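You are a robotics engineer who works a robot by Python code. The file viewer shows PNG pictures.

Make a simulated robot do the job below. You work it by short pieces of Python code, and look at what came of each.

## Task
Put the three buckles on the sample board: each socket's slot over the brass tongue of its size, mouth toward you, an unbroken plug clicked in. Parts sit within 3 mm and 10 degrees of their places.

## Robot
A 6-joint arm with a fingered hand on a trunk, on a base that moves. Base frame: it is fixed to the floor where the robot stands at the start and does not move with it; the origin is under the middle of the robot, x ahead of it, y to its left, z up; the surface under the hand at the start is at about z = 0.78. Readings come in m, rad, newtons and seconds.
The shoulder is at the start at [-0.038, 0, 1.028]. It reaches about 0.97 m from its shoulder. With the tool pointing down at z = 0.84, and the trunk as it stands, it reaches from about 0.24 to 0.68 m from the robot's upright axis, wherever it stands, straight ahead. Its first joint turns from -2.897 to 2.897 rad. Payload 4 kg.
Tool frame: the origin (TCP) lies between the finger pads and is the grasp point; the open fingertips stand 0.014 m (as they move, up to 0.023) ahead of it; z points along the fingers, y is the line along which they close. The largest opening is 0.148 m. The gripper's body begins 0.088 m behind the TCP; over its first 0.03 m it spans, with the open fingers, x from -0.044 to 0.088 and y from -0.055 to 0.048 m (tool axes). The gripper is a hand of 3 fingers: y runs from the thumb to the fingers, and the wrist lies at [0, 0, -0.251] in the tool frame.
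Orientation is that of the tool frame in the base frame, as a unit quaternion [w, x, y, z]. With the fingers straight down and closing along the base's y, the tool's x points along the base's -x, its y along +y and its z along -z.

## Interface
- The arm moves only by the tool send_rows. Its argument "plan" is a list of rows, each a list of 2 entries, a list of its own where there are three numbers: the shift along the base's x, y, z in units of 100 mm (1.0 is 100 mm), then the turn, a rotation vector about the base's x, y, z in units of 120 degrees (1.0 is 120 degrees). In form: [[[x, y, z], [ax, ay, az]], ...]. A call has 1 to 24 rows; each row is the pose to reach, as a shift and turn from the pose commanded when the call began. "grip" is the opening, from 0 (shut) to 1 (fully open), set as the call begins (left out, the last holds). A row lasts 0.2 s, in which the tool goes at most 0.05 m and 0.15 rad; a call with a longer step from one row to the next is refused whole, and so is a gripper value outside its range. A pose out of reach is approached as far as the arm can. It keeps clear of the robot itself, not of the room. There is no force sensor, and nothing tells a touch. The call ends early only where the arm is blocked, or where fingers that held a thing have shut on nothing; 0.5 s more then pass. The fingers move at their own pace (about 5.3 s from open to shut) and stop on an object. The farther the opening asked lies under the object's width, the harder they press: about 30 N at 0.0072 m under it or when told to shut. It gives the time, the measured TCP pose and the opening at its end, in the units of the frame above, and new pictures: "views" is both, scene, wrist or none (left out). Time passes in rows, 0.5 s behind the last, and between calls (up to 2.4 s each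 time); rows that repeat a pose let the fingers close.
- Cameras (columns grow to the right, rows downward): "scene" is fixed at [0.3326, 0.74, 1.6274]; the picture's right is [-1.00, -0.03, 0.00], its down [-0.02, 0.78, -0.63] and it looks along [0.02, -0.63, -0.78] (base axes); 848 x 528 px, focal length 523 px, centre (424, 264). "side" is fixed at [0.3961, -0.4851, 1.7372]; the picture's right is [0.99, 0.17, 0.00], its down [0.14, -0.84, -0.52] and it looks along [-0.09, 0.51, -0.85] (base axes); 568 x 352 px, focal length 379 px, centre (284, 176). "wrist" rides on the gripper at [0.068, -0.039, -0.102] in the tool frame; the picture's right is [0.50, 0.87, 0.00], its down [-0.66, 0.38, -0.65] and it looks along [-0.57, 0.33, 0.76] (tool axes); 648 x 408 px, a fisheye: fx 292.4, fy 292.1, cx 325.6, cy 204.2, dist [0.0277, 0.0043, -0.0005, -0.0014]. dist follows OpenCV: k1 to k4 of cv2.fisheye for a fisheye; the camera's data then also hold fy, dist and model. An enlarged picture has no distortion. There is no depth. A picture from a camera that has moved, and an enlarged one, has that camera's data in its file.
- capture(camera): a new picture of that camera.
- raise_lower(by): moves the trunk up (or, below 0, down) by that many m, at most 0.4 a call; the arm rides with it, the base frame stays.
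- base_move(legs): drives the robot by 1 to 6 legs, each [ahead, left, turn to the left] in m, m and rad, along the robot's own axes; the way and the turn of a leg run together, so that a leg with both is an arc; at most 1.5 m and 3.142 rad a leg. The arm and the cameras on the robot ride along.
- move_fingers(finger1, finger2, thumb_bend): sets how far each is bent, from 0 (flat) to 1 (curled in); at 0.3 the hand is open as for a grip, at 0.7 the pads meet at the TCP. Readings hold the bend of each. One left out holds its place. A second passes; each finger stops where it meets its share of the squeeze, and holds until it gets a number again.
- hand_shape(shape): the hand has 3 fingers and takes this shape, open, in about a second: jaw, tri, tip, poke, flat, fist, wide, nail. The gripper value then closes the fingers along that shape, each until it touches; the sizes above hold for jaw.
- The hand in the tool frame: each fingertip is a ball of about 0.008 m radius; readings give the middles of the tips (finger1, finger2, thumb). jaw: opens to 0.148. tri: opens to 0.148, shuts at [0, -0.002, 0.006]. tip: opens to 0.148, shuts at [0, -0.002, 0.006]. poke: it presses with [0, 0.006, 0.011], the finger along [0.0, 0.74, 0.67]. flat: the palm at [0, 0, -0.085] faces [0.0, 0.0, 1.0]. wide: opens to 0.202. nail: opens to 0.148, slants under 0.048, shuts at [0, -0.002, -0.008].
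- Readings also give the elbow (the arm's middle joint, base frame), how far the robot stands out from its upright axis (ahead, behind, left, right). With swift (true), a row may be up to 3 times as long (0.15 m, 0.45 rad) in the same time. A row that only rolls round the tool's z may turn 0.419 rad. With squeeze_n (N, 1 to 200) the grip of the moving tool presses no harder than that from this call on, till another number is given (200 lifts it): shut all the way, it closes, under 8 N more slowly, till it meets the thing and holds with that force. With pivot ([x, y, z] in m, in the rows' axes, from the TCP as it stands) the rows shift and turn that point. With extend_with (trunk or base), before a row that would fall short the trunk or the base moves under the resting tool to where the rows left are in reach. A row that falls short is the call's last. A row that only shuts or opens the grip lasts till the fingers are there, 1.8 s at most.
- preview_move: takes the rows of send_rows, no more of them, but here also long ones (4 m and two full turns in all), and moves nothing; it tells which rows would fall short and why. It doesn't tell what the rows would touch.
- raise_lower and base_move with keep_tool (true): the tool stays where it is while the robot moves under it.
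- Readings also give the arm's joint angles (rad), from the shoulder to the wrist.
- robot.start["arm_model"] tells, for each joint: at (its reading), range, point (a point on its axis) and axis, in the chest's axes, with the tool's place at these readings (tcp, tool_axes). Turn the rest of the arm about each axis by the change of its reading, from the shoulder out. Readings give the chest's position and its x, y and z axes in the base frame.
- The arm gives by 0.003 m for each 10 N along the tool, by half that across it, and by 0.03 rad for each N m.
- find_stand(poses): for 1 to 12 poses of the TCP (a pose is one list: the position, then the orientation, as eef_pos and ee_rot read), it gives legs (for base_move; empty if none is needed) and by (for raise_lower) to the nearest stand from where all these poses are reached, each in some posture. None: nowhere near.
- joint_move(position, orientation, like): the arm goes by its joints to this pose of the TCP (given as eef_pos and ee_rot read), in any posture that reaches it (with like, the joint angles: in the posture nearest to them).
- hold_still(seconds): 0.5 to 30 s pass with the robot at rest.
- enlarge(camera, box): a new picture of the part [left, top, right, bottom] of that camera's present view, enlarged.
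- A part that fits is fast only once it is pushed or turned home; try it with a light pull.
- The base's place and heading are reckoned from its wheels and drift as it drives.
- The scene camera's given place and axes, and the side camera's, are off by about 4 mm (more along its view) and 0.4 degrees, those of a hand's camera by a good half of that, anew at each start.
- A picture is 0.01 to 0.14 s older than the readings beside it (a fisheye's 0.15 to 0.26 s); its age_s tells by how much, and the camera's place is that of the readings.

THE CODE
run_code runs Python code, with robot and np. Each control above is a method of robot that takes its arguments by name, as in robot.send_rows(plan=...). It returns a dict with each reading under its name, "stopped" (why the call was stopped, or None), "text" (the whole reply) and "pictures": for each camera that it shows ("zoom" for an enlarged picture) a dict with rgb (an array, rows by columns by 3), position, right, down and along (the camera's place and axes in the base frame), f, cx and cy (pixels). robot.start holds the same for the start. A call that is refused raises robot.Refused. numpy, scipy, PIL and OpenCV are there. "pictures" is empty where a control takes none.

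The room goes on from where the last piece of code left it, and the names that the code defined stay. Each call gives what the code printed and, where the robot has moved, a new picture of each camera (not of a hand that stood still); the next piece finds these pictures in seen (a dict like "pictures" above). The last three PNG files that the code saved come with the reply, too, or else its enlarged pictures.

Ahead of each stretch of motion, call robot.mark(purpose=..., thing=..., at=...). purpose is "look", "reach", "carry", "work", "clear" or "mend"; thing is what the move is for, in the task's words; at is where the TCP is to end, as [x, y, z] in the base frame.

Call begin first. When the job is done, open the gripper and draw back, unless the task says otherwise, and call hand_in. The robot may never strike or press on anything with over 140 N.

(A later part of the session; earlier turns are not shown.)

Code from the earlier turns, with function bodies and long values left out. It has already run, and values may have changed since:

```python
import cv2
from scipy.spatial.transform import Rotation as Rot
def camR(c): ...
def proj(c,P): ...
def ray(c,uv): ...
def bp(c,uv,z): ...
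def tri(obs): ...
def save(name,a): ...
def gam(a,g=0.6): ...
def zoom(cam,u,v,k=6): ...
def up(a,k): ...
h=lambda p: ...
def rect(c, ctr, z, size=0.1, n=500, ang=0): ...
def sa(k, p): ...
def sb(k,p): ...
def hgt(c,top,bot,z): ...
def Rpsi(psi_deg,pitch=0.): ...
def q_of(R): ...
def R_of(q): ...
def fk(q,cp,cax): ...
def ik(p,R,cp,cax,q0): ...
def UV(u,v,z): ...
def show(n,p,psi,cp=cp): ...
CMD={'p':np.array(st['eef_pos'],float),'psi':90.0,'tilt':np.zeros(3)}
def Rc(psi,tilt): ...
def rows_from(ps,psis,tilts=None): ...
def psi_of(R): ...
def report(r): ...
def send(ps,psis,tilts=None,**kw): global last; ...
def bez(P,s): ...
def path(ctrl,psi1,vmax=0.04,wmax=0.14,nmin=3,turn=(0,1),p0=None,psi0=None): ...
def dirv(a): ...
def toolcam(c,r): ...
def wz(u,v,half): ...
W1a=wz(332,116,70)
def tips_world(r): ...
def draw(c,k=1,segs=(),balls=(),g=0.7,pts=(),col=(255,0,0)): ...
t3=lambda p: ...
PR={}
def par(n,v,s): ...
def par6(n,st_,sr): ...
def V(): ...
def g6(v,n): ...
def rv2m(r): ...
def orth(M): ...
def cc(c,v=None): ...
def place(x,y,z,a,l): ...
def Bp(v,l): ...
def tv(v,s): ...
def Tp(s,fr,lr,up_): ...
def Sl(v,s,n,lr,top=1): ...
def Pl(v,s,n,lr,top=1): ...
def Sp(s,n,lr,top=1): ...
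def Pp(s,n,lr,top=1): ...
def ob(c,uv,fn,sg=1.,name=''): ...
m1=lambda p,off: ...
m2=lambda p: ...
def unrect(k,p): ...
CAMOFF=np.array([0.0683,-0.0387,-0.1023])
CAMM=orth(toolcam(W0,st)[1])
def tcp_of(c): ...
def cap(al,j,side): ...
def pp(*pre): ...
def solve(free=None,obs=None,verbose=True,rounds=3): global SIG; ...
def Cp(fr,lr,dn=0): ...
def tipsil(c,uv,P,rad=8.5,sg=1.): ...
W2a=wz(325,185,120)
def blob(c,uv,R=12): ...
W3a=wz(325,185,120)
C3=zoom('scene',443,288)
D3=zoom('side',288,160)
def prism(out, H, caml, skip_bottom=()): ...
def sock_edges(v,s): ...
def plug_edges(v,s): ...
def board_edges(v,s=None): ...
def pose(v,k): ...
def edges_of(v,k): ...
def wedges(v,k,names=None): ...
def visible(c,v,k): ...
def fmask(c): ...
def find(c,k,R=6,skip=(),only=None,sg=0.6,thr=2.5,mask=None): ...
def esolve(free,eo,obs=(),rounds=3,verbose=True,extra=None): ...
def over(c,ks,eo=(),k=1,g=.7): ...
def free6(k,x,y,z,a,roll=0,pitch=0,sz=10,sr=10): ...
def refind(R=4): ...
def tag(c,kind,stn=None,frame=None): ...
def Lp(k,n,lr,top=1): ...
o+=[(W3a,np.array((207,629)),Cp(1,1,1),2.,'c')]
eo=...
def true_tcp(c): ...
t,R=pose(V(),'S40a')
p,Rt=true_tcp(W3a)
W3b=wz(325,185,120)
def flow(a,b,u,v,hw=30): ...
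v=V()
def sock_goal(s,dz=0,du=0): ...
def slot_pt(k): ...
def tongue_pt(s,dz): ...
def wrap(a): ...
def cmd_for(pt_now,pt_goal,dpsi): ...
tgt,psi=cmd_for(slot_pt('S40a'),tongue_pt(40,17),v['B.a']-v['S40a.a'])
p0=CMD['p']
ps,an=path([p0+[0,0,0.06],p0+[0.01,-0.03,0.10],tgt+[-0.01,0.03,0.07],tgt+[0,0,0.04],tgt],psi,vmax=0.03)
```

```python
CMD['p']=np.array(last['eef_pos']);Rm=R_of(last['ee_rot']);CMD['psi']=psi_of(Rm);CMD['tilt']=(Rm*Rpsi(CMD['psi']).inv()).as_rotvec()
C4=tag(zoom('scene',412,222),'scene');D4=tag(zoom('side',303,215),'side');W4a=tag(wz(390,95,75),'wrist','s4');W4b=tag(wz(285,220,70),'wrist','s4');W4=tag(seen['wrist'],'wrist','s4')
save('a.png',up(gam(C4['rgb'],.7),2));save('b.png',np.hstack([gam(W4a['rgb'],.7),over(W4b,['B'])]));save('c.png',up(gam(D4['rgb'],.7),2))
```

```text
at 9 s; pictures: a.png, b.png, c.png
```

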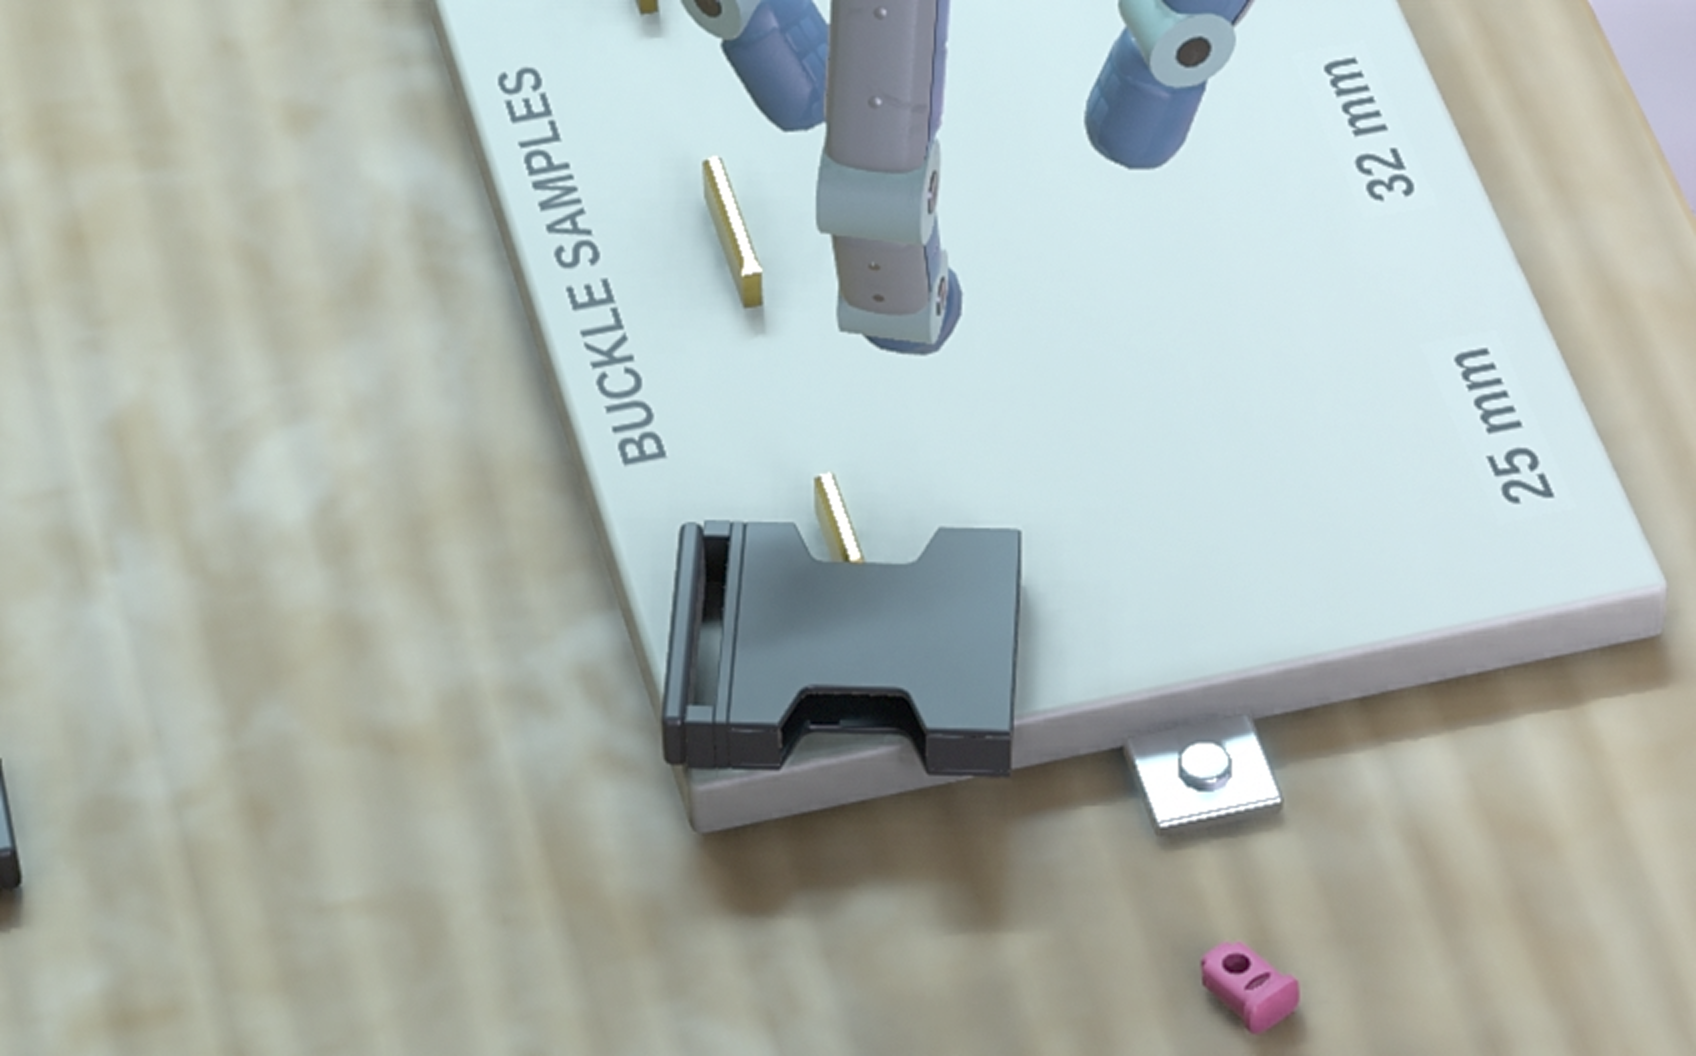

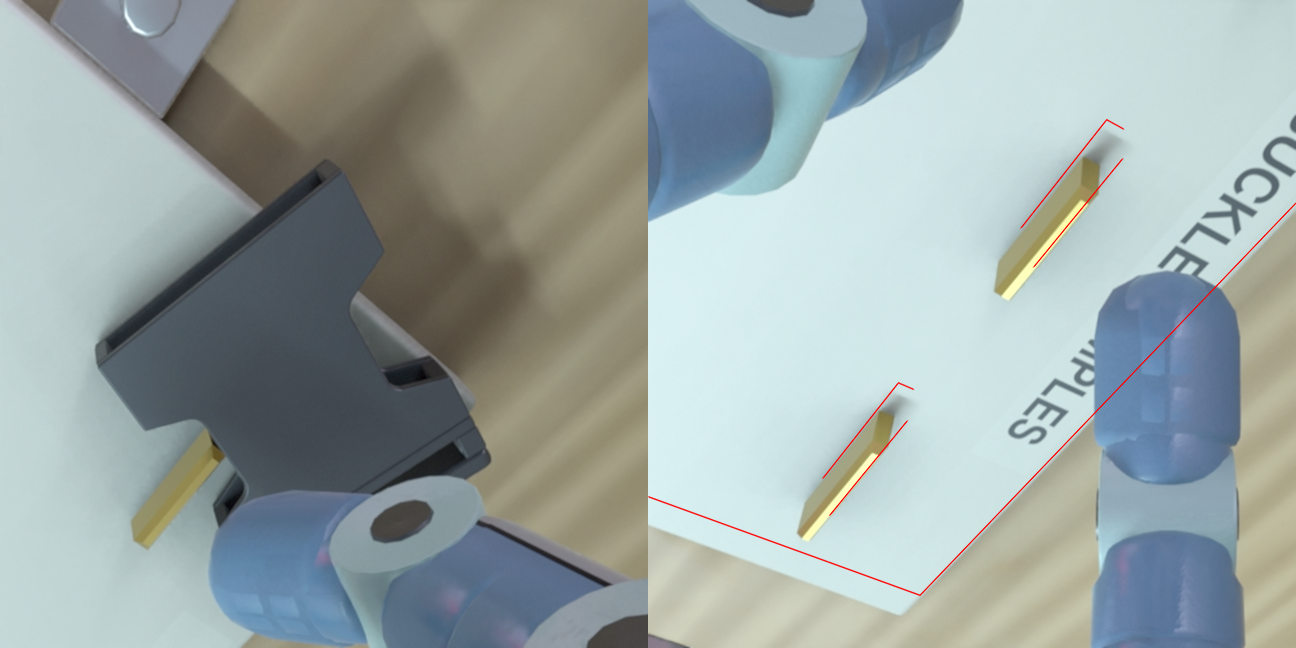

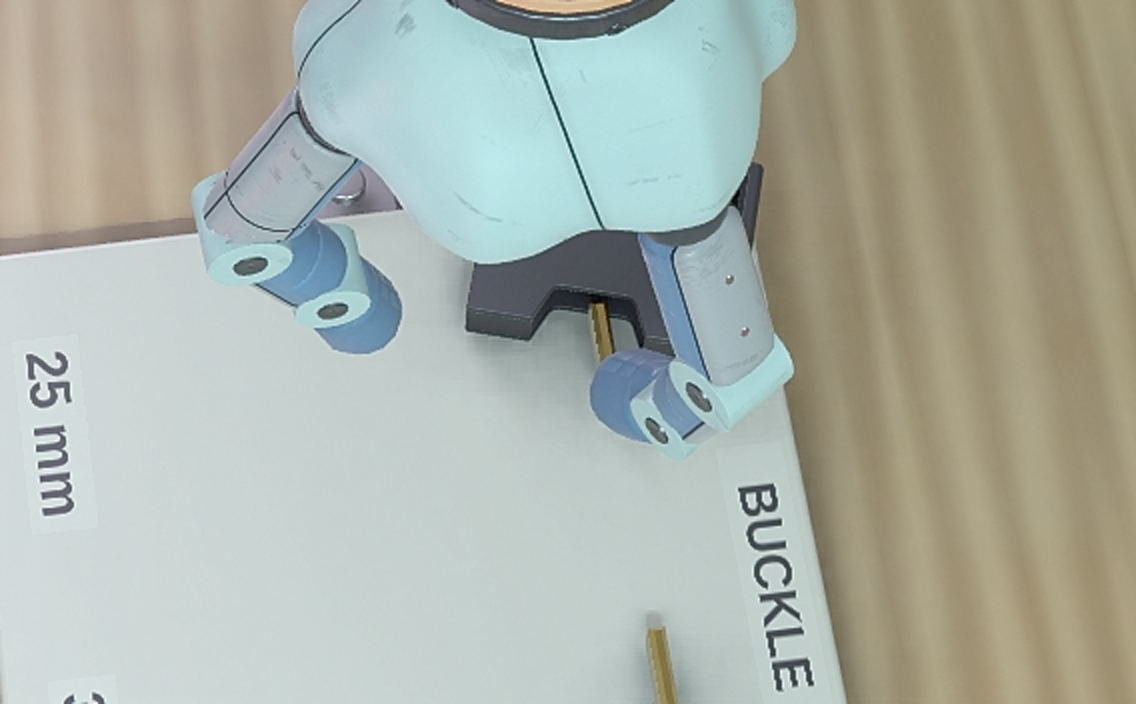

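```python
robot.mark(purpose='mend',thing='40 mm socket',at=[0.38,-0.015,0.809])
last=robot.hold_still(seconds=0.5);report(last)
C4=tag(zoom('scene',412,222),'scene');D4=tag(zoom('side',303,215),'side');W4a=tag(wz(390,95,75),'wrist','s4');W4b=tag(wz(285,220,70),'wrist','s4');W4c=tag(wz(220,70,70),'wrist','s4')
free6('S40b',348,-14,793.8,0,sz=1,sr=2)
o=[(C4,h(p),Lp('S40b',n,lr,t),1.,n) for p,n,lr,t in [((1013,731),'m',1,1),((1022,530),'m',-1,1),((795,522),'n4',-1,1),((729,535),'s1',-1,1),((714,707),'s1',1,1)]]
solve(free=['S40b'],obs=o)
for R in (8,4):
    eo=find(C4,'S40b',3)+find(W4a,'S40b',R)+find(W4a,'B',R)+find(W4b,'B',R)+find(W4c,'B',R); esolve(['S40b','s4'],eo,o)
pp('S40b','s4');print(true_tcp(W4a)[0])
save('a.png',np.hstack([over(W4a,['S40b','B'],eo),over(W4b,['B'],eo)]))
v=V();t,R=pose(v,'S40b')
print('tongue in socket frame',[((Tp(25,a,b,0)(v)*1000-t)@R).round(1) for a in (1,-1) for b in (1,-1)])
```

```text
t 9.3 stopped None pos [ 0.3656 -0.0608  0.8786] err mm [-2.3 -0.1 -0.4] psi 21.35 rot err deg [ 0.13  0.19 -0.  ]
 width 0.0517 bend [0.56, 0.56, 0.56] tips [[0.0292, 0.0166, 0.0063], [-0.0283, 0.0164, 0.0061], [0.0005, -0.0328, 0.0058]]
 q [  9.   8.   0. 121.   3.  40. -32.] chest [-0.0665, 0.0001, 1.0338] base [-0.0019, -0.0007, -0.001]
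rms 0.49 []
32 edges, median 0.27 [('S40b', 'r2t', 's4', 1.7), ('B', 'T32ft', 's4', 9.9), ('B', 'T40ft', 's4', 8.5)]
38 edges, median 0.31 [('S40b', 'r2t', 's4', 1.2)]
s4.t0 0.97±0.26; s4.r0 0.01±0.04; s4.t1 -2.07±0.15; s4.r1 -0.08±0.06; s4.t2 0.25±0.14; s4.r2 0.09±0.05; S40b.x 352.98±0.05; S40b.y -11.01±0.08; S40b.z 794.30±0.12; S40b.a -0.69±0.06; S40b.roll -0.09±0.19; S40b.pitch -0.12±0.13
[ 0.36562917 -0.05972406  0.87827341]
tongue in socket frame [array([ 30.8, -15.6,  -0.6]), array([ 38.2, -38.9,  -0.6]), array([ 27.3, -16.8,  -0.6]), array([ 34.7, -40. ,  -0.6])]
at 9 s; pictures: scene, wrist, side, a.png
```

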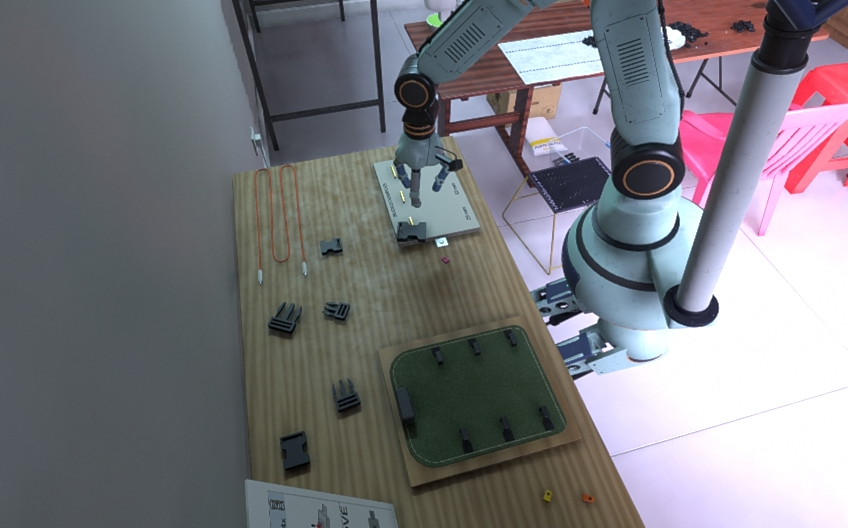

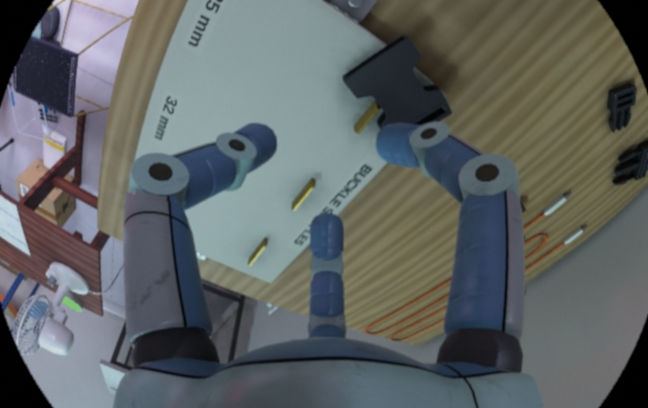

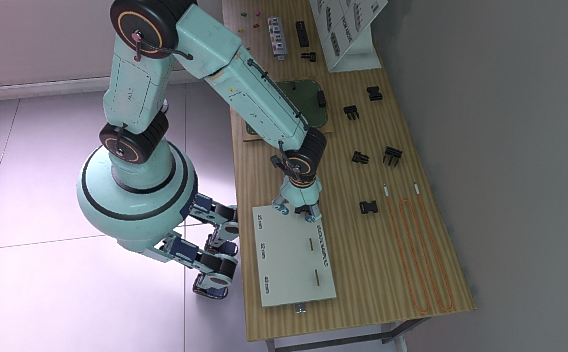

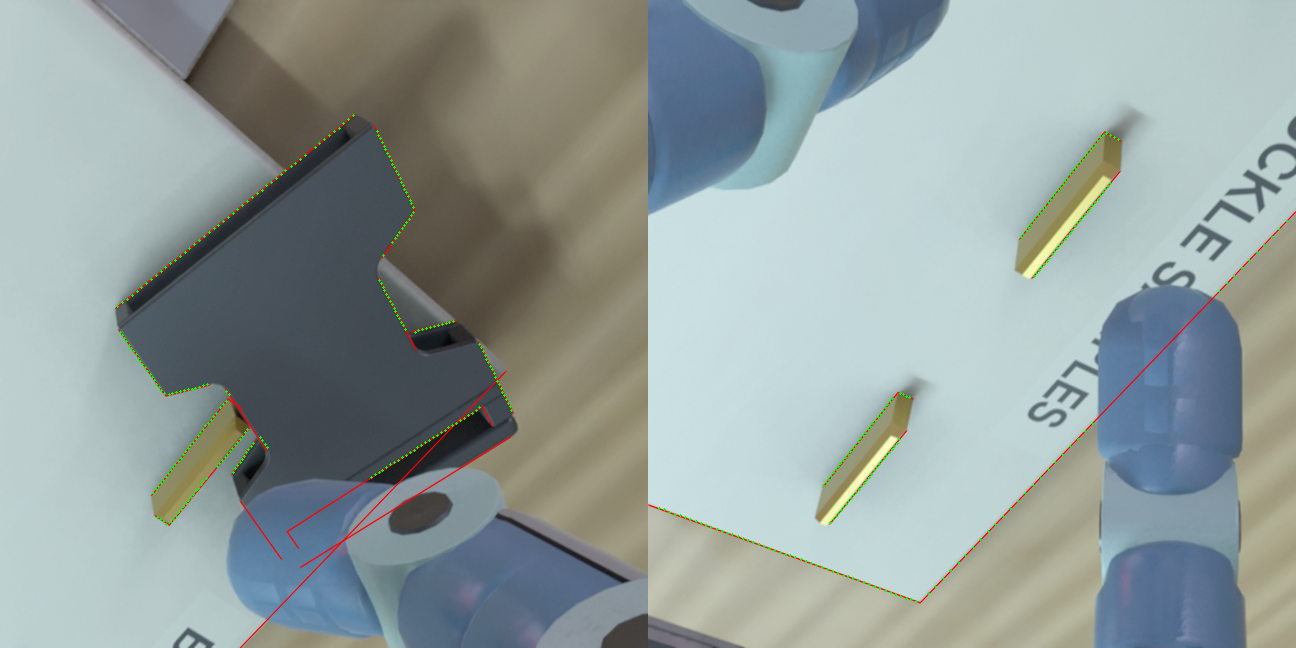

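```python
CMD['p']=np.array([0.3658,-0.0603,0.8785]);CMD['tilt']=np.radians([0.2,0.2,0])
def path(ctrl,psi1,vmax=0.04,wmax=0.14,nmin=3,turn=(0,1),p0=None,psi0=None,soft=True):
    p0=CMD['p'] if p0 is None else p0; psi0=CMD['psi'] if psi0 is None else psi0
    s=np.linspace(0,1,801); P=np.array([bez([p0]+list(ctrl),t) for t in s])
    w=np.clip((s-turn[0])/(turn[1]-turn[0]),0,1); w=w*w*(3-2*w); A=psi0+(psi1-psi0)*w
    c=np.r_[0,np.cumsum(((np.linalg.norm(np.diff(P,axis=0),axis=1)/vmax)**4+(np.abs(np.radians(np.diff(A)))/wmax)**4)**.25+1e-9)]
    for n in range(nmin,200):
        e=n-np.arange(n); v=np.minimum(np.minimum(1,(np.arange(n)+1)/3),np.interp(e,[1,2,3,4,5],[.03,.13,.35,.7,1]) if soft else e/3)
        if v.sum()>=c[-1]: break
    t=np.cumsum(v)/v.sum()*c[-1]
    return [np.array([np.interp(x,c,P[:,i]) for i in range(3)]) for x in t],[float(np.interp(x,c,A)) for x in t]
v=V();tgt=place(v['S40b.x'],v['S40b.y'],808.8,v['S40b.a'],(33,0,0));print(tgt)
ps,an=path([tgt+[0,0,0.07],tgt+[0,0,0.05],tgt],v['S40b.a'],vmax=0.016)
n=len(ps);tl=[CMD['tilt']*max(0,1-(i+1)/4) for i in range(n)]
r=send(ps,an,tl,grip=0.47)
W5a=tag(wz(325,185,120),'wrist','s5');C5=tag(zoom('scene',412,222),'scene')
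for R in (12,5,3):
    eo=find(W5a,'S40b',R)+find(W5a,'B',R); esolve(['s5'],eo)
def tips_in(k,c):
    t,R=pose(V(),k);p,Rt=true_tcp(c)
    print('true tcp',p.round(4),'minus cmd',((p-CMD['p'])*1000).round(1),'tcp in part',((p*1000-t)@R).round(1),'tips in part',(((np.array(last['fingertips'])@Rt.T+p)*1000-t)@R).round(1).tolist())
tips_in('S40b',W5a)
save('a.png',over(W5a,['S40b','B'],eo))
```

```text
[ 0.38597644 -0.01140628  0.8088    ]
t 11.7 stopped None pos [ 0.3866 -0.0117  0.8099] err mm [ 0.6 -0.3  1.1] psi -0.81 rot err deg [ 0.08  0.08 -0.12]
 width 0.0685 bend [0.51, 0.51, 0.51] tips [[0.0371, 0.0207, 0.006], [-0.037, 0.0208, 0.0061], [-0.0001, -0.0417, 0.0059]]
 q [  1.  18.   0. 120.   1.  31.  -1.] chest [-0.0665, 0.0001, 1.0338] base [-0.0019, -0.0007, -0.001]
15 edges, median 0.34 [('B', 'T25ft', 's5', 12.1), ('B', 'T25nb', 's5', 2.0), ('B', 'T32nb', 's5', 1.2)]
19 edges, median 0.2 [('B', 'T25nb', 's5', 2.0), ('B', 'T32nb', 's5', 1.3)]
19 edges, median 0.21 [('B', 'T25nb', 's5', 2.0), ('B', 'T32nb', 's5', 1.3)]
true tcp [ 0.3843 -0.0106  0.8095] minus cmd [-1.7  0.8  0.7] tcp in part [31.3  0.8 15.2] tips in part [[52.2, 37.8, 9.1], [51.9, -36.3, 8.9], [-10.4, 0.9, 9.5]]
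at 12 s; pictures: scene, wrist, side, a.png
```

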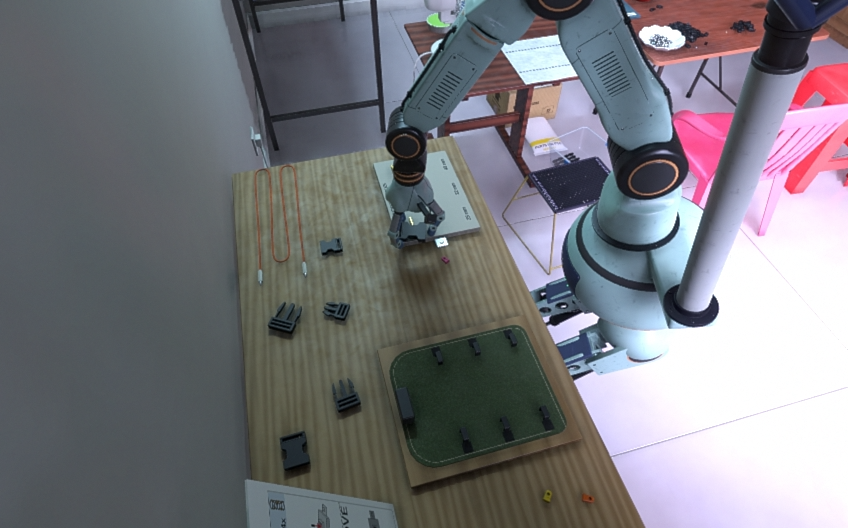

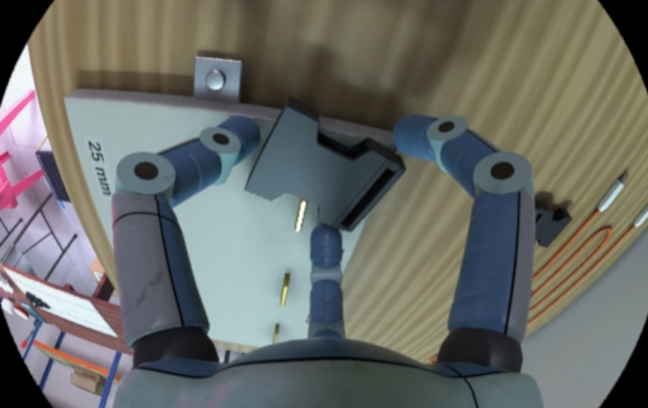

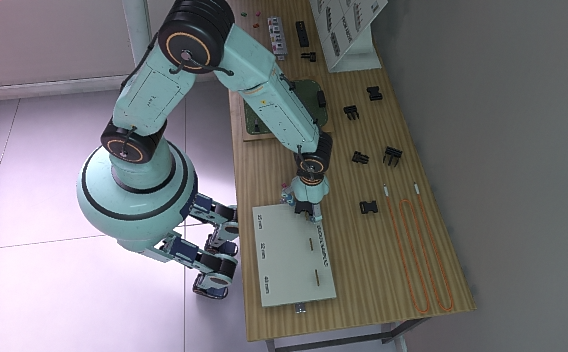

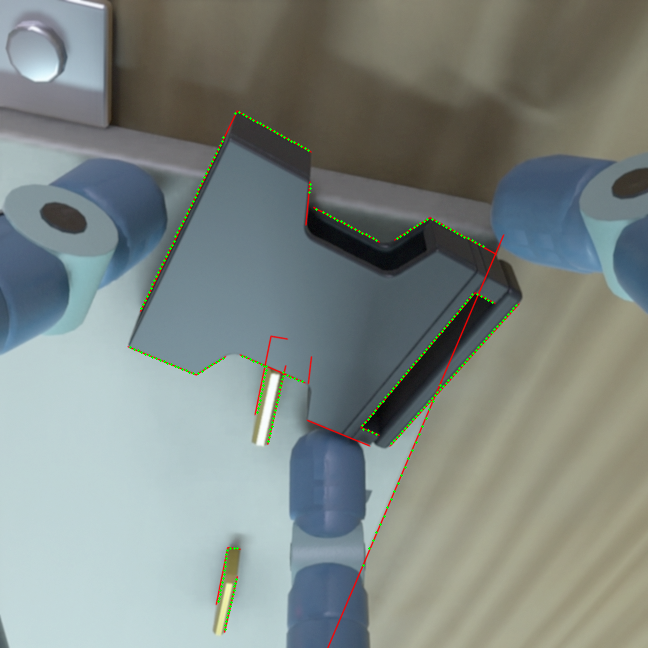

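```python
last=robot.move_fingers(finger1=0.60,finger2=0.60,thumb_bend=0.528);report(last)
W6a=tag(wz(325,185,120),'wrist','s6');C6=tag(zoom('scene',412,222),'scene')
v=V();free6('S40c',v['S40b.x'],v['S40b.y'],v['S40b.z'],v['S40b.a'])
def copy_station(cnew,cold):
    # start the new station at the old camera's fitted place
    k=cc(cold);v=V();t,r=g6(v,'wrist');M=rv2m(r).T@cnew['M'];d=M@(k['position']-(cnew['position']+t@cnew['M']))*1000
    rr=np.degrees(Rot.from_matrix(M@camR(k).T).as_rotvec())
    for i in range(3): PR[f"{cnew['stn']}.t{i}"][0]=d[i];PR[f"{cnew['stn']}.r{i}"][0]=rr[i]
copy_station(W6a,W5a)
for R in (12,5,3):
    eo=find(W6a,'S40c',R)+find(W6a,'B',min(R,5),skip=['T25'])+find(C6,'S40c',min(R,5)); esolve(['s6','S40c'],eo)
pp('S40c');tips_in('S40c',W6a)
save('a.png',over(W6a,['S40c'],eo))
```

```text
t 13.0 stopped None pos [ 0.3881 -0.0098  0.8111] err mm [2.1 1.6 2.3] psi -0.65 rot err deg [-0.33 -0.16  0.04]
 width 0.0492 bend [0.56, 0.54, 0.52] tips [[0.0288, 0.0161, 0.0065], [-0.0333, 0.0181, 0.0081], [-0.0001, -0.0417, 0.0059]]
 q [  1.  18.   0. 120.   0.  31.  -1.] chest [-0.0667, 0.0001, 1.0338] base [-0.0019, -0.0007, -0.001]
22 edges, median 0.73 [('S40c', 'r1t', 's6', 2.5), ('S40c', 'l3b', 's6', 3.8), ('S40c', 'l2b', 's6', 7.2), ('S40c', 's1', 's6', -1.1)]
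26 edges, median 0.3 [('S40c', 'l3b', 's6', 7.4), ('S40c', 'l2b', 'scene', 3.5), ('S40c', 'bart', 'scene', 1.4)]
28 edges, median 0.26 [('S40c', 'bart', 'scene', 0.9)]
S40c.x 352.22±0.07; S40c.y -11.52±0.26; S40c.z 794.76±0.30; S40c.a -0.64±0.13; S40c.roll 1.27±0.18; S40c.pitch 0.09±0.24
true tcp [ 0.386  -0.0108  0.8102] minus cmd [0.  0.6 1.4] tcp in part [33.7  1.4 15.4] tips in part [[50.0, 29.9, 8.2], [51.7, -32.2, 8.3], [-8.0, 1.3, 9.5]]
at 13 s; pictures: scene, wrist, side, a.png
```

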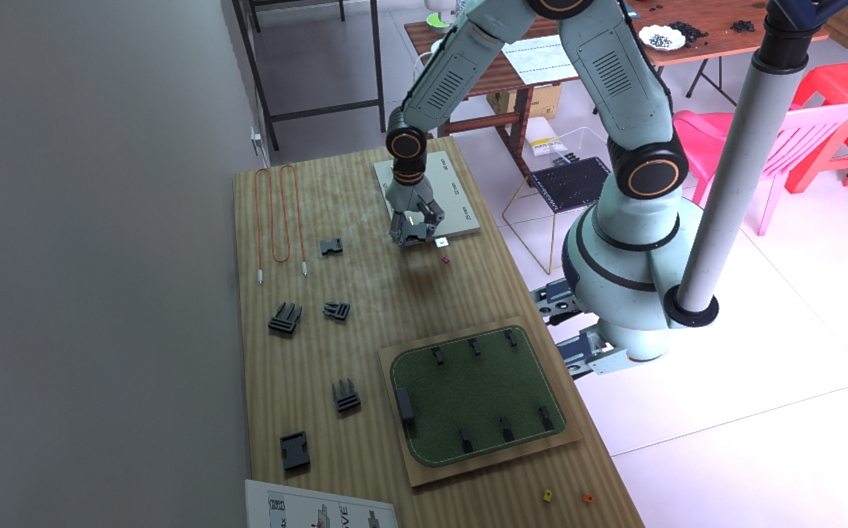

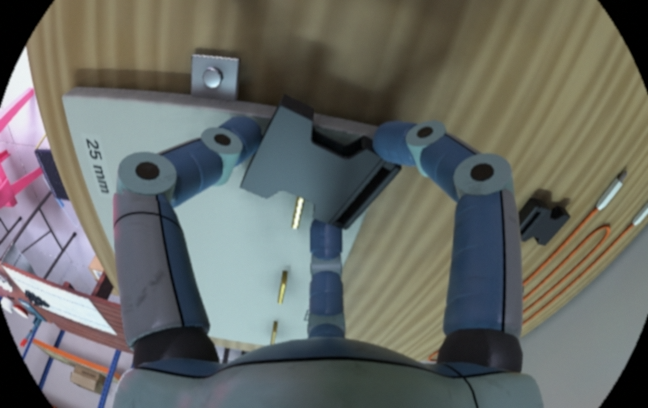

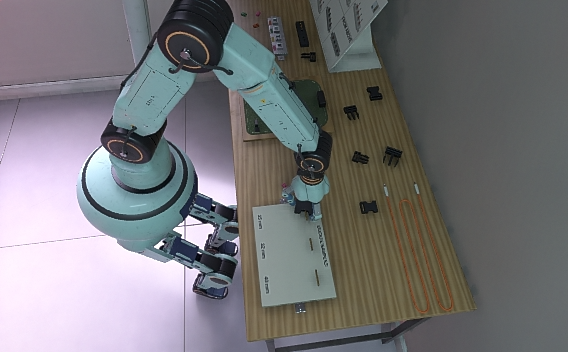

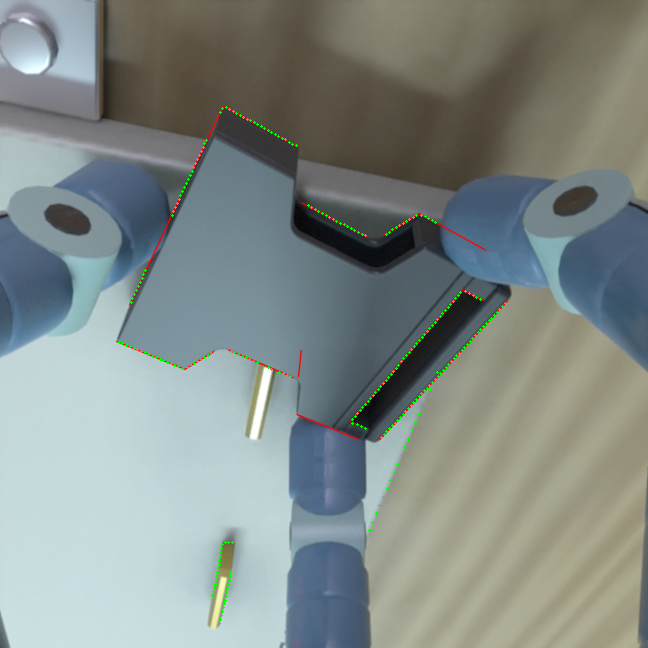

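```python
p0=CMD['p'].copy();ps=[p0+[0,0,z] for z in (0.001,0.002,0.0035,0.005,0.006,0.0065)]
r=send(ps,[CMD['psi']]*len(ps))
W7a=tag(wz(325,185,120),'wrist','s7');C7=tag(zoom('scene',412,222),'scene')
v=V();free6('S40d',v['S40c.x']-1,v['S40c.y'],v['S40c.z']+4.5,v['S40c.a'])
for R in (12,5,3):
    eo=find(W7a,'S40d',R)+find(W7a,'B',min(R,8),skip=['T25'])+find(C7,'S40d',min(R,5)); esolve(['s7','S40d'],eo)
pp('S40d');tips_in('S40d',W7a)
save('a.png',np.hstack([over(W7a,['S40d'],eo)[:528],over(C7,['S40d'],eo)[:,200:650]]))
```

```text
t 14.5 stopped None pos [ 0.3881 -0.0107  0.8175] err mm [2.1 0.7 2.2] psi -0.81 rot err deg [ 0.08  0.08 -0.12]
 width 0.0487 bend [0.56, 0.54, 0.53] tips [[0.0286, 0.0153, 0.0083], [-0.0321, 0.0174, 0.0093], [0.0005, -0.0406, 0.0072]]
 q [  2.  18.   0. 120.   1.  32.  -1.] chest [-0.0665, 0.0002, 1.0338] base [-0.0019, -0.0007, -0.001]
20 edges, median 0.57 [('S40d', 'r2t', 's7', -2.2), ('S40d', 'r0t', 'scene', 1.5), ('S40d', 'r4t', 'scene', 1.9), ('S40d', 'l2b', 'scene', 3.6), ('S40d', 'sr', 'scene', -5.3)]
23 edges, median 0.56 [('S40d', 'r2t', 's7', -2.2), ('S40d', 's1', 's7', -1.3), ('B', 'T32nb', 's7', 1.6), ('S40d', 'l3b', 'scene', 1.7), ('S40d', 'l2b', 'scene', 4.0), ('S40d', 'bart', 'scene', -1.1)]
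23 edges, median 0.5 [('S40d', 'r2t', 's7', -2.1), ('S40d', 's1', 's7', -1.4), ('B', 'T32nb', 's7', 1.6), ('S40d', 'l3b', 'scene', 1.5)]
S40d.x 353.09±0.08; S40d.y -14.82±0.30; S40d.z 794.98±0.36; S40d.a -1.45±0.19; S40d.roll 1.38±0.27; S40d.pitch 1.41±0.35
true tcp [ 0.3884 -0.0138  0.8129] minus cmd [ 2.4 -2.4 -2.4] tcp in part [34.8  2.3 18.7] tips in part [[50.2, 30.9, 10.3], [52.5, -29.8, 10.3], [-5.6, 2.6, 10.6]]
at 15 s; pictures: scene, wrist, side, a.png
```

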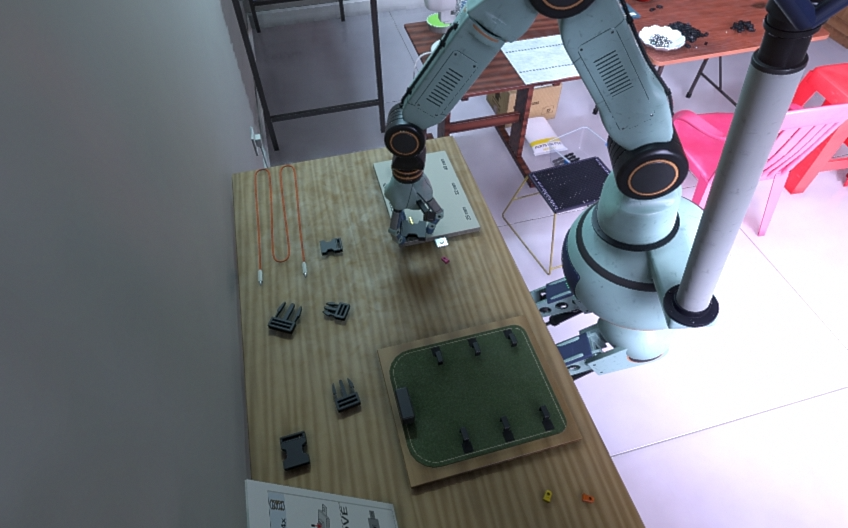

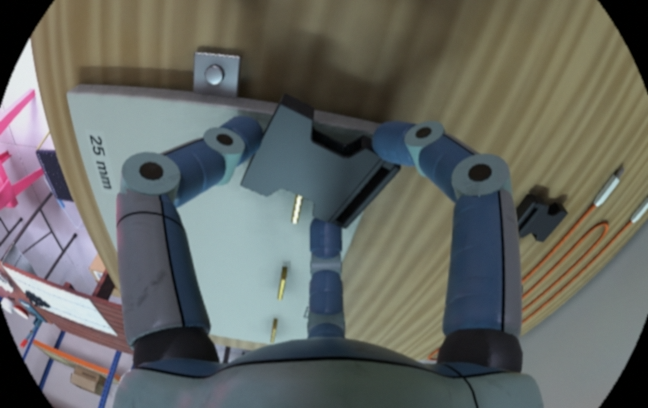

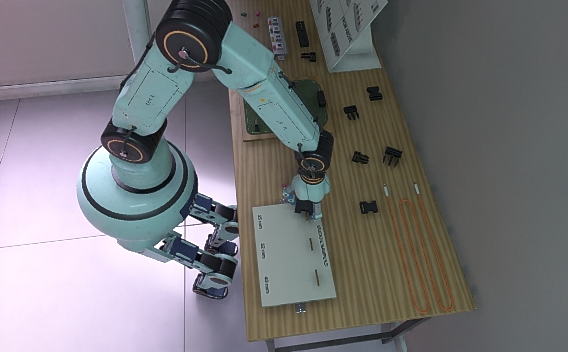

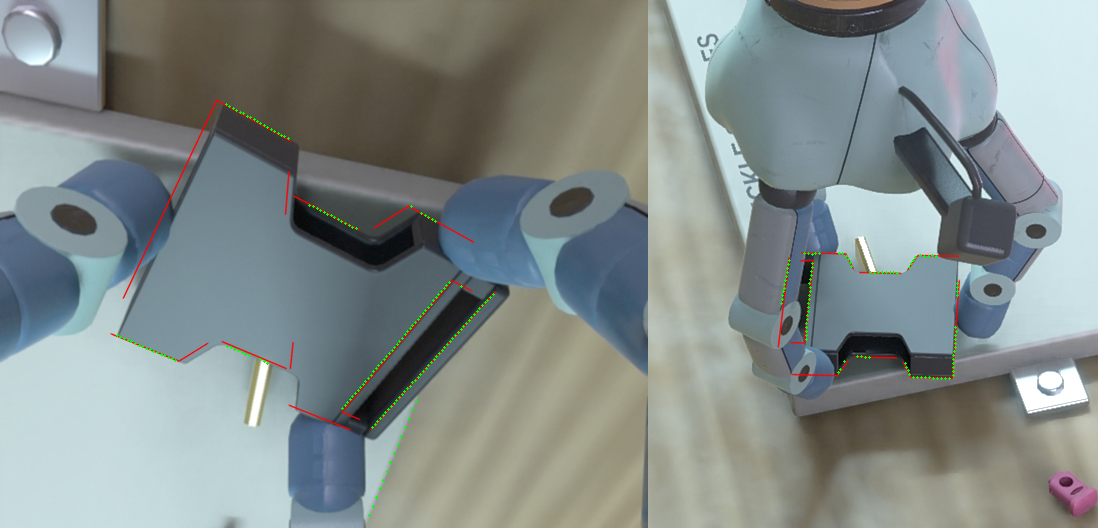

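```python
def set_pose(k,t,R,**kw):
    a=np.degrees(np.arctan2(R[1,0],R[0,0]));rv=np.degrees(Rot.from_matrix(rv2m([0,0,-np.radians(a)])@R).as_rotvec());free6(k,*t,a,rv[0],rv[1],**kw)
def in_cam(k,c):
    t,R=pose(V(),k);kc=cc(c);M=camR(kc);return M@(t-kc['position']*1000),M@R
def from_cam(k,c,ic):
    kc=cc(c);M=camR(kc);set_pose(k,M.T@ic[0]+kc['position']*1000,M.T@ic[1])
def pmask(c,ks,grow=9):
    m=np.zeros(c['rgb'].shape[:2],np.uint8);v=V();kc=cc(c)
    for k in ks:
        P=np.array([p for e in wedges(v,k).values() for p in e])
        if ((P-kc['position'])@kc['along']).min()<0.01: continue
        cv2.fillConvexPoly(m,cv2.convexHull(np.clip(proj(kc,P),-5000,5000).astype(np.int32)),1)
    return cv2.dilate(m,np.ones((2*grow+1,2*grow+1),np.uint8))>0
def fit_held(k,c,ic,Rs=(8,4,3)):
    from_cam(k,c,ic)
    for R in Rs: eo=find(c,k,R); esolve([k],eo,verbose=R==Rs[-1])
    return in_cam(k,c)
def fit_station(cs,fixed,hide=(),Rs=(16,8,4,3),skip=()):
    for R in Rs:
        eo=[e for c in cs for k in fixed for e in find(c,k,R,skip=skip if k=='B' else (),mask=pmask(c,[x for x in list(hide)+list(fixed) if x!=k and x!='B']))]
        esolve([cs[0]['stn']+'.'],eo,verbose=R==Rs[-1])
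    return eo
ic6=in_cam('S40c',W6a)
for i in range(3): PR[f's7.t{i}'][0]=0;PR[f's7.r{i}'][0]=0
ic7=fit_held('S40d',W7a,ic6);print(ic6[0],ic7[0])
W7b=tag(wz(300,290,60),'wrist','s7');W7c=tag(wz(110,130,60),'wrist','s7')
eo=fit_station([W7a,W7b,W7c],['B'],hide=['S40d']);from_cam('S40d',W7a,ic7);pp('S40d','s7')
eo+=find(W7a,'S40d',3)+find(C7,'S40d',4);esolve(['s7','S40d'],eo)
pp('S40d');tips_in('S40d',W7a)
save('a.png',np.hstack([over(W7a,['S40d'],eo)[:528],over(C7,['S40d'],eo)[:,200:650]]))
```

```text
13 edges, median 0.22 []
[-29.68935034 -31.68217115 133.29334484] [-29.65787448 -32.68150357 134.28552771]
12 edges, median 0.35 []
s7.t0 0.25±0.25; s7.r0 0.07±0.02; s7.t1 -2.56±0.13; s7.r1 -0.16±0.07; s7.t2 0.72±0.23; s7.r2 0.01±0.04; S40d.x 352.75±0.06; S40d.y -11.38±0.11; S40d.z 797.83±0.21; S40d.a -0.88±0.12; S40d.roll 2.12±0.22; S40d.pitch -0.41±0.23
34 edges, median 0.35 []
S40d.x 353.02±0.06; S40d.y -11.74±0.16; S40d.z 797.85±0.20; S40d.a -0.84±0.13; S40d.roll 2.32±0.18; S40d.pitch -0.12±0.23
true tcp [ 0.3869 -0.0113  0.8143] minus cmd [ 1.   0.1 -1. ] tcp in part [33.9  1.6 16.3] tips in part [[49.2, 29.8, 6.8], [51.2, -30.9, 8.1], [-6.7, 1.9, 9.4]]
at 15 s; pictures: a.png
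```

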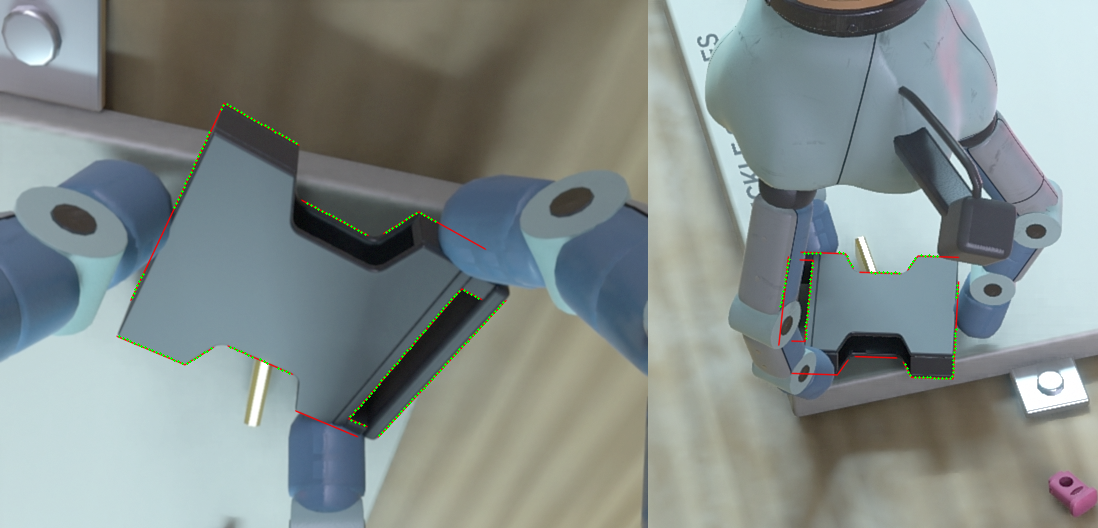

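```python
v=V();tgt,psi=cmd_for(slot_pt('S40d'),tongue_pt(40,16.5),v['B.a']-v['S40d.a']);print(tgt,psi)
p0=CMD['p'].copy()
pre=[p0+[0,0.0002,0.004],p0+[0,0.0004,0.010]]
ps,an=path([pre[-1]+[0,0,0.018],pre[-1]+[0.0,-0.01,0.02],tgt+[-0.005,0.02,0.016],tgt+[0,0,0.012],tgt],psi,vmax=0.02,p0=pre[-1])
ps=pre+ps;an=[CMD['psi']]*2+an
print(len(ps),np.array(ps).round(4)[[0,1,2,3,4,-5,-4,-3,-2,-1]])
robot.mark(purpose='carry',thing='40 mm socket',at=[float(tgt[0]),float(tgt[1]),float(tgt[2]-0.0165)])
r=send(ps,an)
W8a=tag(wz(325,185,120),'wrist','s8');C8=tag(zoom('scene',400,172),'scene');D8=tag(zoom('side',312,277),'side');W8=tag(robot.capture(camera='wrist')['pictures']['wrist'],'wrist','s8')
ic8=fit_held('S40e',W8a,ic7);print(ic8[0])
save('a.png',np.hstack([over(W8a,['S40e','B'])[:528],over(C8,['S40e'])[:,200:650],over(D8,['S40e'],k=1.5)[:,200:650]]))
```

```text
[ 0.4143956  -0.20895118  0.82762881] 17.13503623253992
17 [[ 0.386  -0.0112  0.8193]
 [ 0.386  -0.011   0.8253]
 [ 0.3861 -0.0122  0.8314]
 [ 0.3873 -0.0227  0.8376]
 [ 0.3896 -0.0412  0.8406]
 [ 0.4112 -0.1904  0.8374]
 [ 0.4133 -0.2031  0.8343]
 [ 0.4142 -0.2083  0.8305]
 [ 0.4144 -0.2089  0.8282]
 [ 0.4144 -0.209   0.8276]]
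t 18.2 stopped None pos [ 0.4151 -0.2094  0.8273] err mm [ 0.7 -0.4 -0.3] psi 16.99 rot err deg [-0.09  0.07 -0.14]
 width 0.0487 bend [0.56, 0.54, 0.53] tips [[0.0286, 0.0153, 0.0083], [-0.0331, 0.0177, 0.0096], [0.0005, -0.0406, 0.0072]]
 q [ 26.  25.   0. 104.   7.  41. -47.] chest [-0.0666, 0.0001, 1.0338] base [-0.0019, -0.0007, -0.001]
12 edges, median 0.17 []
[-29.86503384 -31.91670263 134.60198298]
at 18 s; pictures: scene, wrist, side, a.png
```

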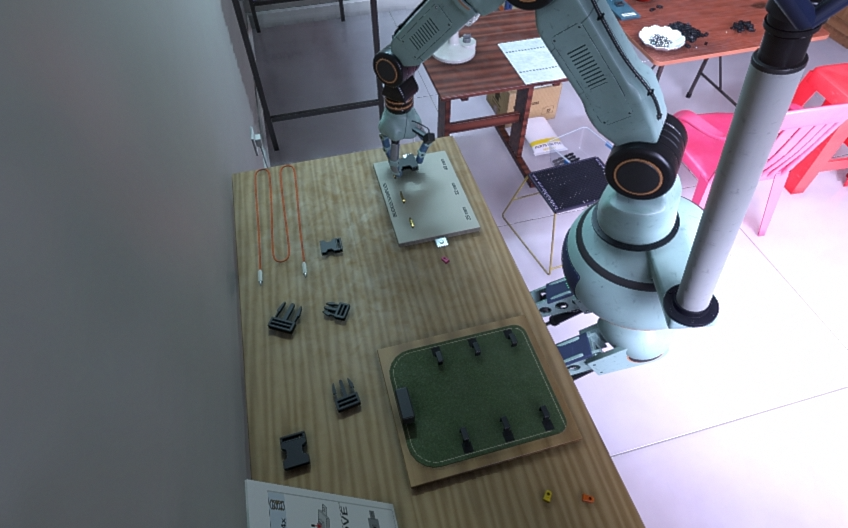

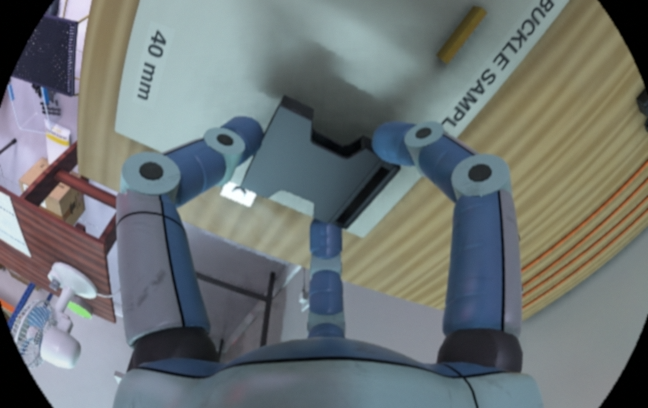

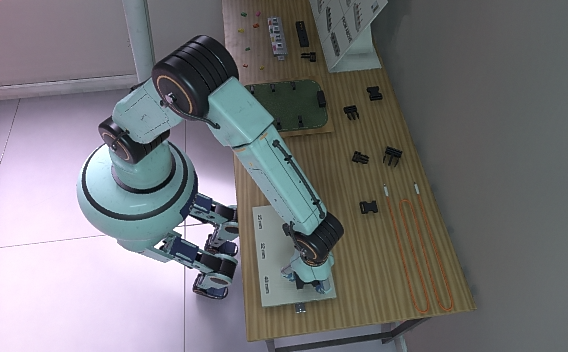

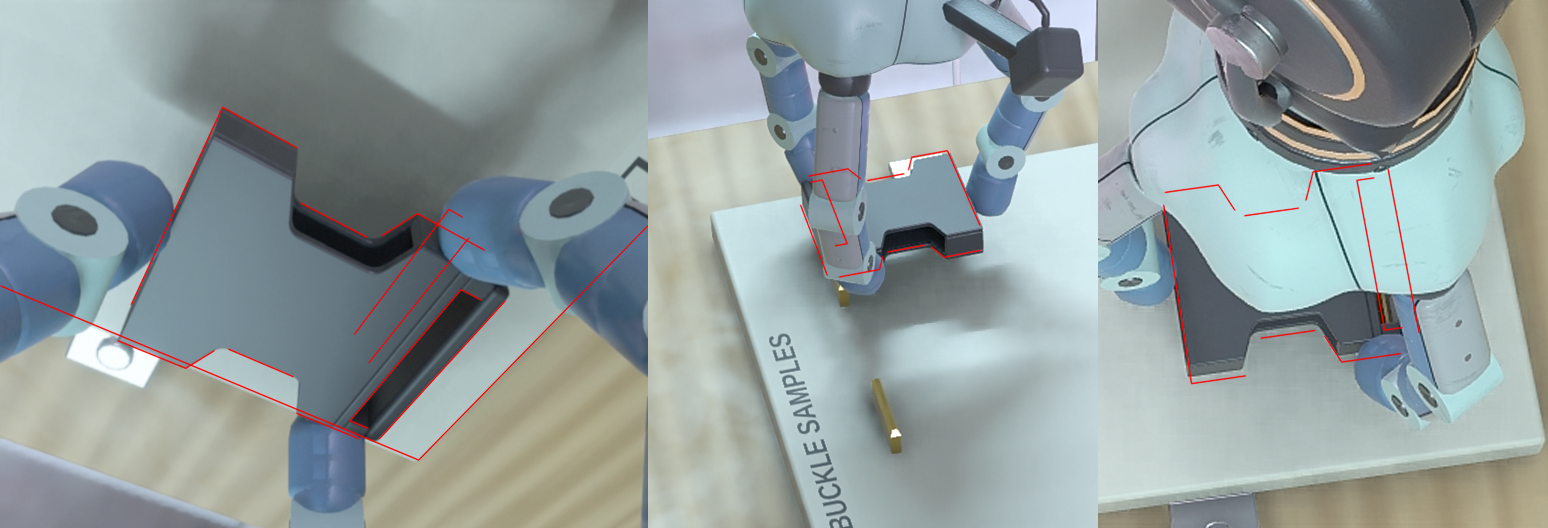

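```python
W8b=tag(wz(480,55,55),'wrist','s8');W8c=tag(wz(160,80,75),'wrist','s8')
eo=fit_station([W8a,W8b,W8c],['B'],hide=['S40e'],skip=['T40']);from_cam('S40e',W8a,ic8)
def slot_err(k):
    v=V();s=int(k[1:3]);t,R=pose(v,'B');d=(slot_pt(k)-tongue_pt(s,0))@R*1000
    print('slot - tongue (u,v,z)',d.round(2),'yaw',round(wrap(v[k+'.a']-v['B.a']),2),'roll',round(v[k+'.roll'],2),'pitch',round(v[k+'.pitch'],2))
slot_err('S40e')
for R in (4,3):
    e2=eo+find(W8a,'S40e',3)+find(C8,'S40e',R,skip=['s','bar','l4','r4','l3'])+find(D8,'S40e',R,only=['r0','r1','r2','m']);esolve(['s8','S40e'],e2)
slot_err('S40e');tips_in('S40e',W8a)
save('a.png',np.hstack([over(W8b,['B'],e2)[:528],over(C8,['S40e','B'],e2)[:,200:650],over(D8,['S40e','B'],e2,k=1.5)[:,200:650]]))
```

```text
8 edges, median 0.3 [('B', 'T32rb', 's8', -1.5)]
slot - tongue (u,v,z) [-0.06 -0.51 17.66] yaw 0.48 roll 1.66 pitch 0.2
30 edges, median 0.51 [('B', 'T32ft', 's8', 1.7), ('B', 'Er', 's8', 2.4)]
31 edges, median 0.49 [('B', 'T32rb', 's8', -1.3), ('B', 'T32ft', 's8', 1.7), ('B', 'Er', 's8', 2.4)]
slot - tongue (u,v,z) [-0.47 -0.46 17.74] yaw 0.34 roll 1.61 pitch -0.2
true tcp [ 0.4146 -0.2088  0.8279] minus cmd [0.2 0.1 0.2] tcp in part [33.7  2.  16.4] tips in part [[49.2, 30.2, 7.1], [51.0, -31.6, 7.6], [-6.9, 2.7, 9.5]]
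at 18 s; pictures: a.png
```

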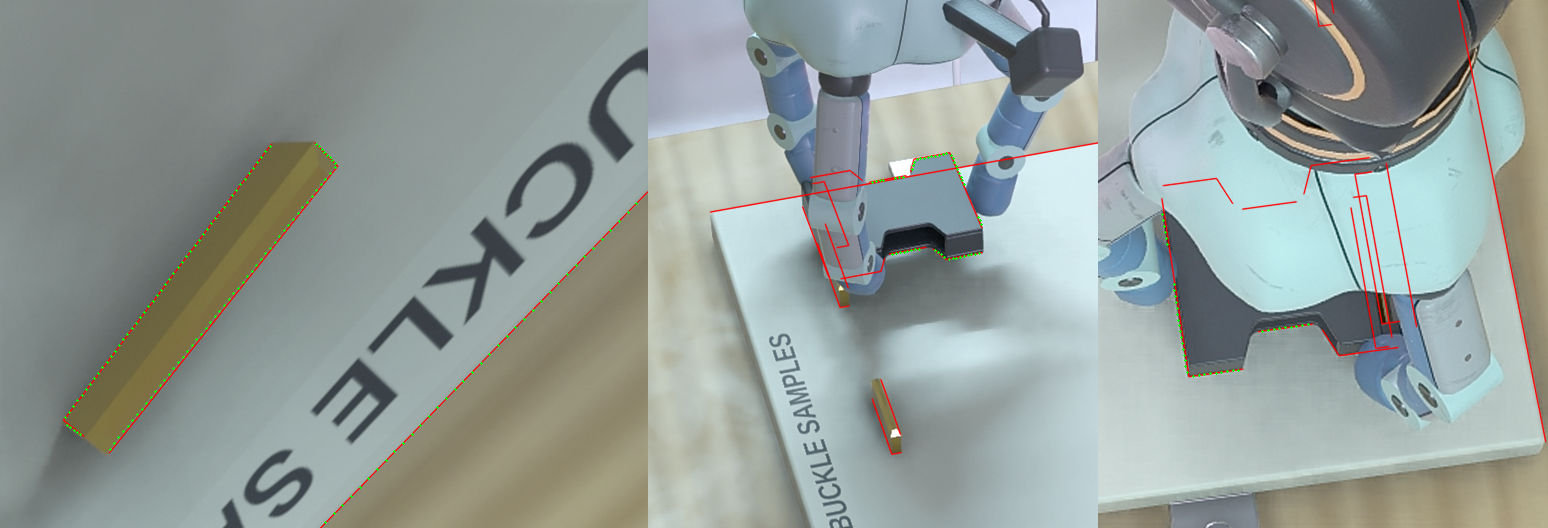

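```python
def lower_socket(k,dz_end,**kw):
    v=V();s=int(k[1:3]);tgt,psi=cmd_for(slot_pt(k),tongue_pt(s,dz_end),wrap(v['B.a']-v[k+'.a']))
    p0=CMD['p'].copy();a0=CMD['psi']
    fz=[.06,.18,.34,.52,.70,.86,.97,1];fx=[.6,1,1,1,1,1,1,1]
    ps=[np.r_[p0[:2]+(tgt-p0)[:2]*a,p0[2]+(tgt-p0)[2]*b] for a,b in zip(fx,fz)]
    return send(ps,[a0+(psi-a0)*a for a in fx],**kw)
r=lower_socket('S40e',0.8)
W9a=tag(wz(325,185,120),'wrist','s9');W9b=tag(wz(490,70,60),'wrist','s9');W9c=tag(wz(160,80,75),'wrist','s9');C9=tag(zoom('scene',400,172),'scene');D9=tag(zoom('side',312,277),'side')
ic9=fit_held('S40f',W9a,ic8);print(ic8[0],ic9[0])
eo=fit_station([W9a,W9b,W9c],['B'],hide=['S40f'],skip=['T40']);from_cam('S40f',W9a,ic9);slot_err('S40f')
save('a.png',np.hstack([gam(W9a['rgb'],.7)[:528],over(C9,['S40f'])[:,200:650],over(D9,[],k=1.5)[:,200:650]]))
```

```text
t 20.3 stopped None pos [ 0.4156 -0.2094  0.8121] err mm [ 0.9 -1.1  1.4] psi 16.99 rot err deg [-0.09  0.07  0.2 ]
 width 0.0486 bend [0.56, 0.54, 0.53] tips [[0.0286, 0.0153, 0.0083], [-0.0324, 0.0181, 0.0086], [0.0005, -0.0406, 0.0072]]
 q [ 25.  27.   0. 105.   7.  39. -47.] chest [-0.0666, 0.0002, 1.0338] base [-0.0019, -0.0007, -0.001]
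12 edges, median 0.19 []
[-29.86503384 -31.91670263 134.60198298] [-29.38910669 -31.76532014 134.44459075]
8 edges, median 0.23 [('B', 'T32rb', 's9', -2.0)]
slot - tongue (u,v,z) [-0.52 -0.5   1.02] yaw 0.28 roll 1.23 pitch 0.11
at 20 s; pictures: scene, wrist, side, a.png
```

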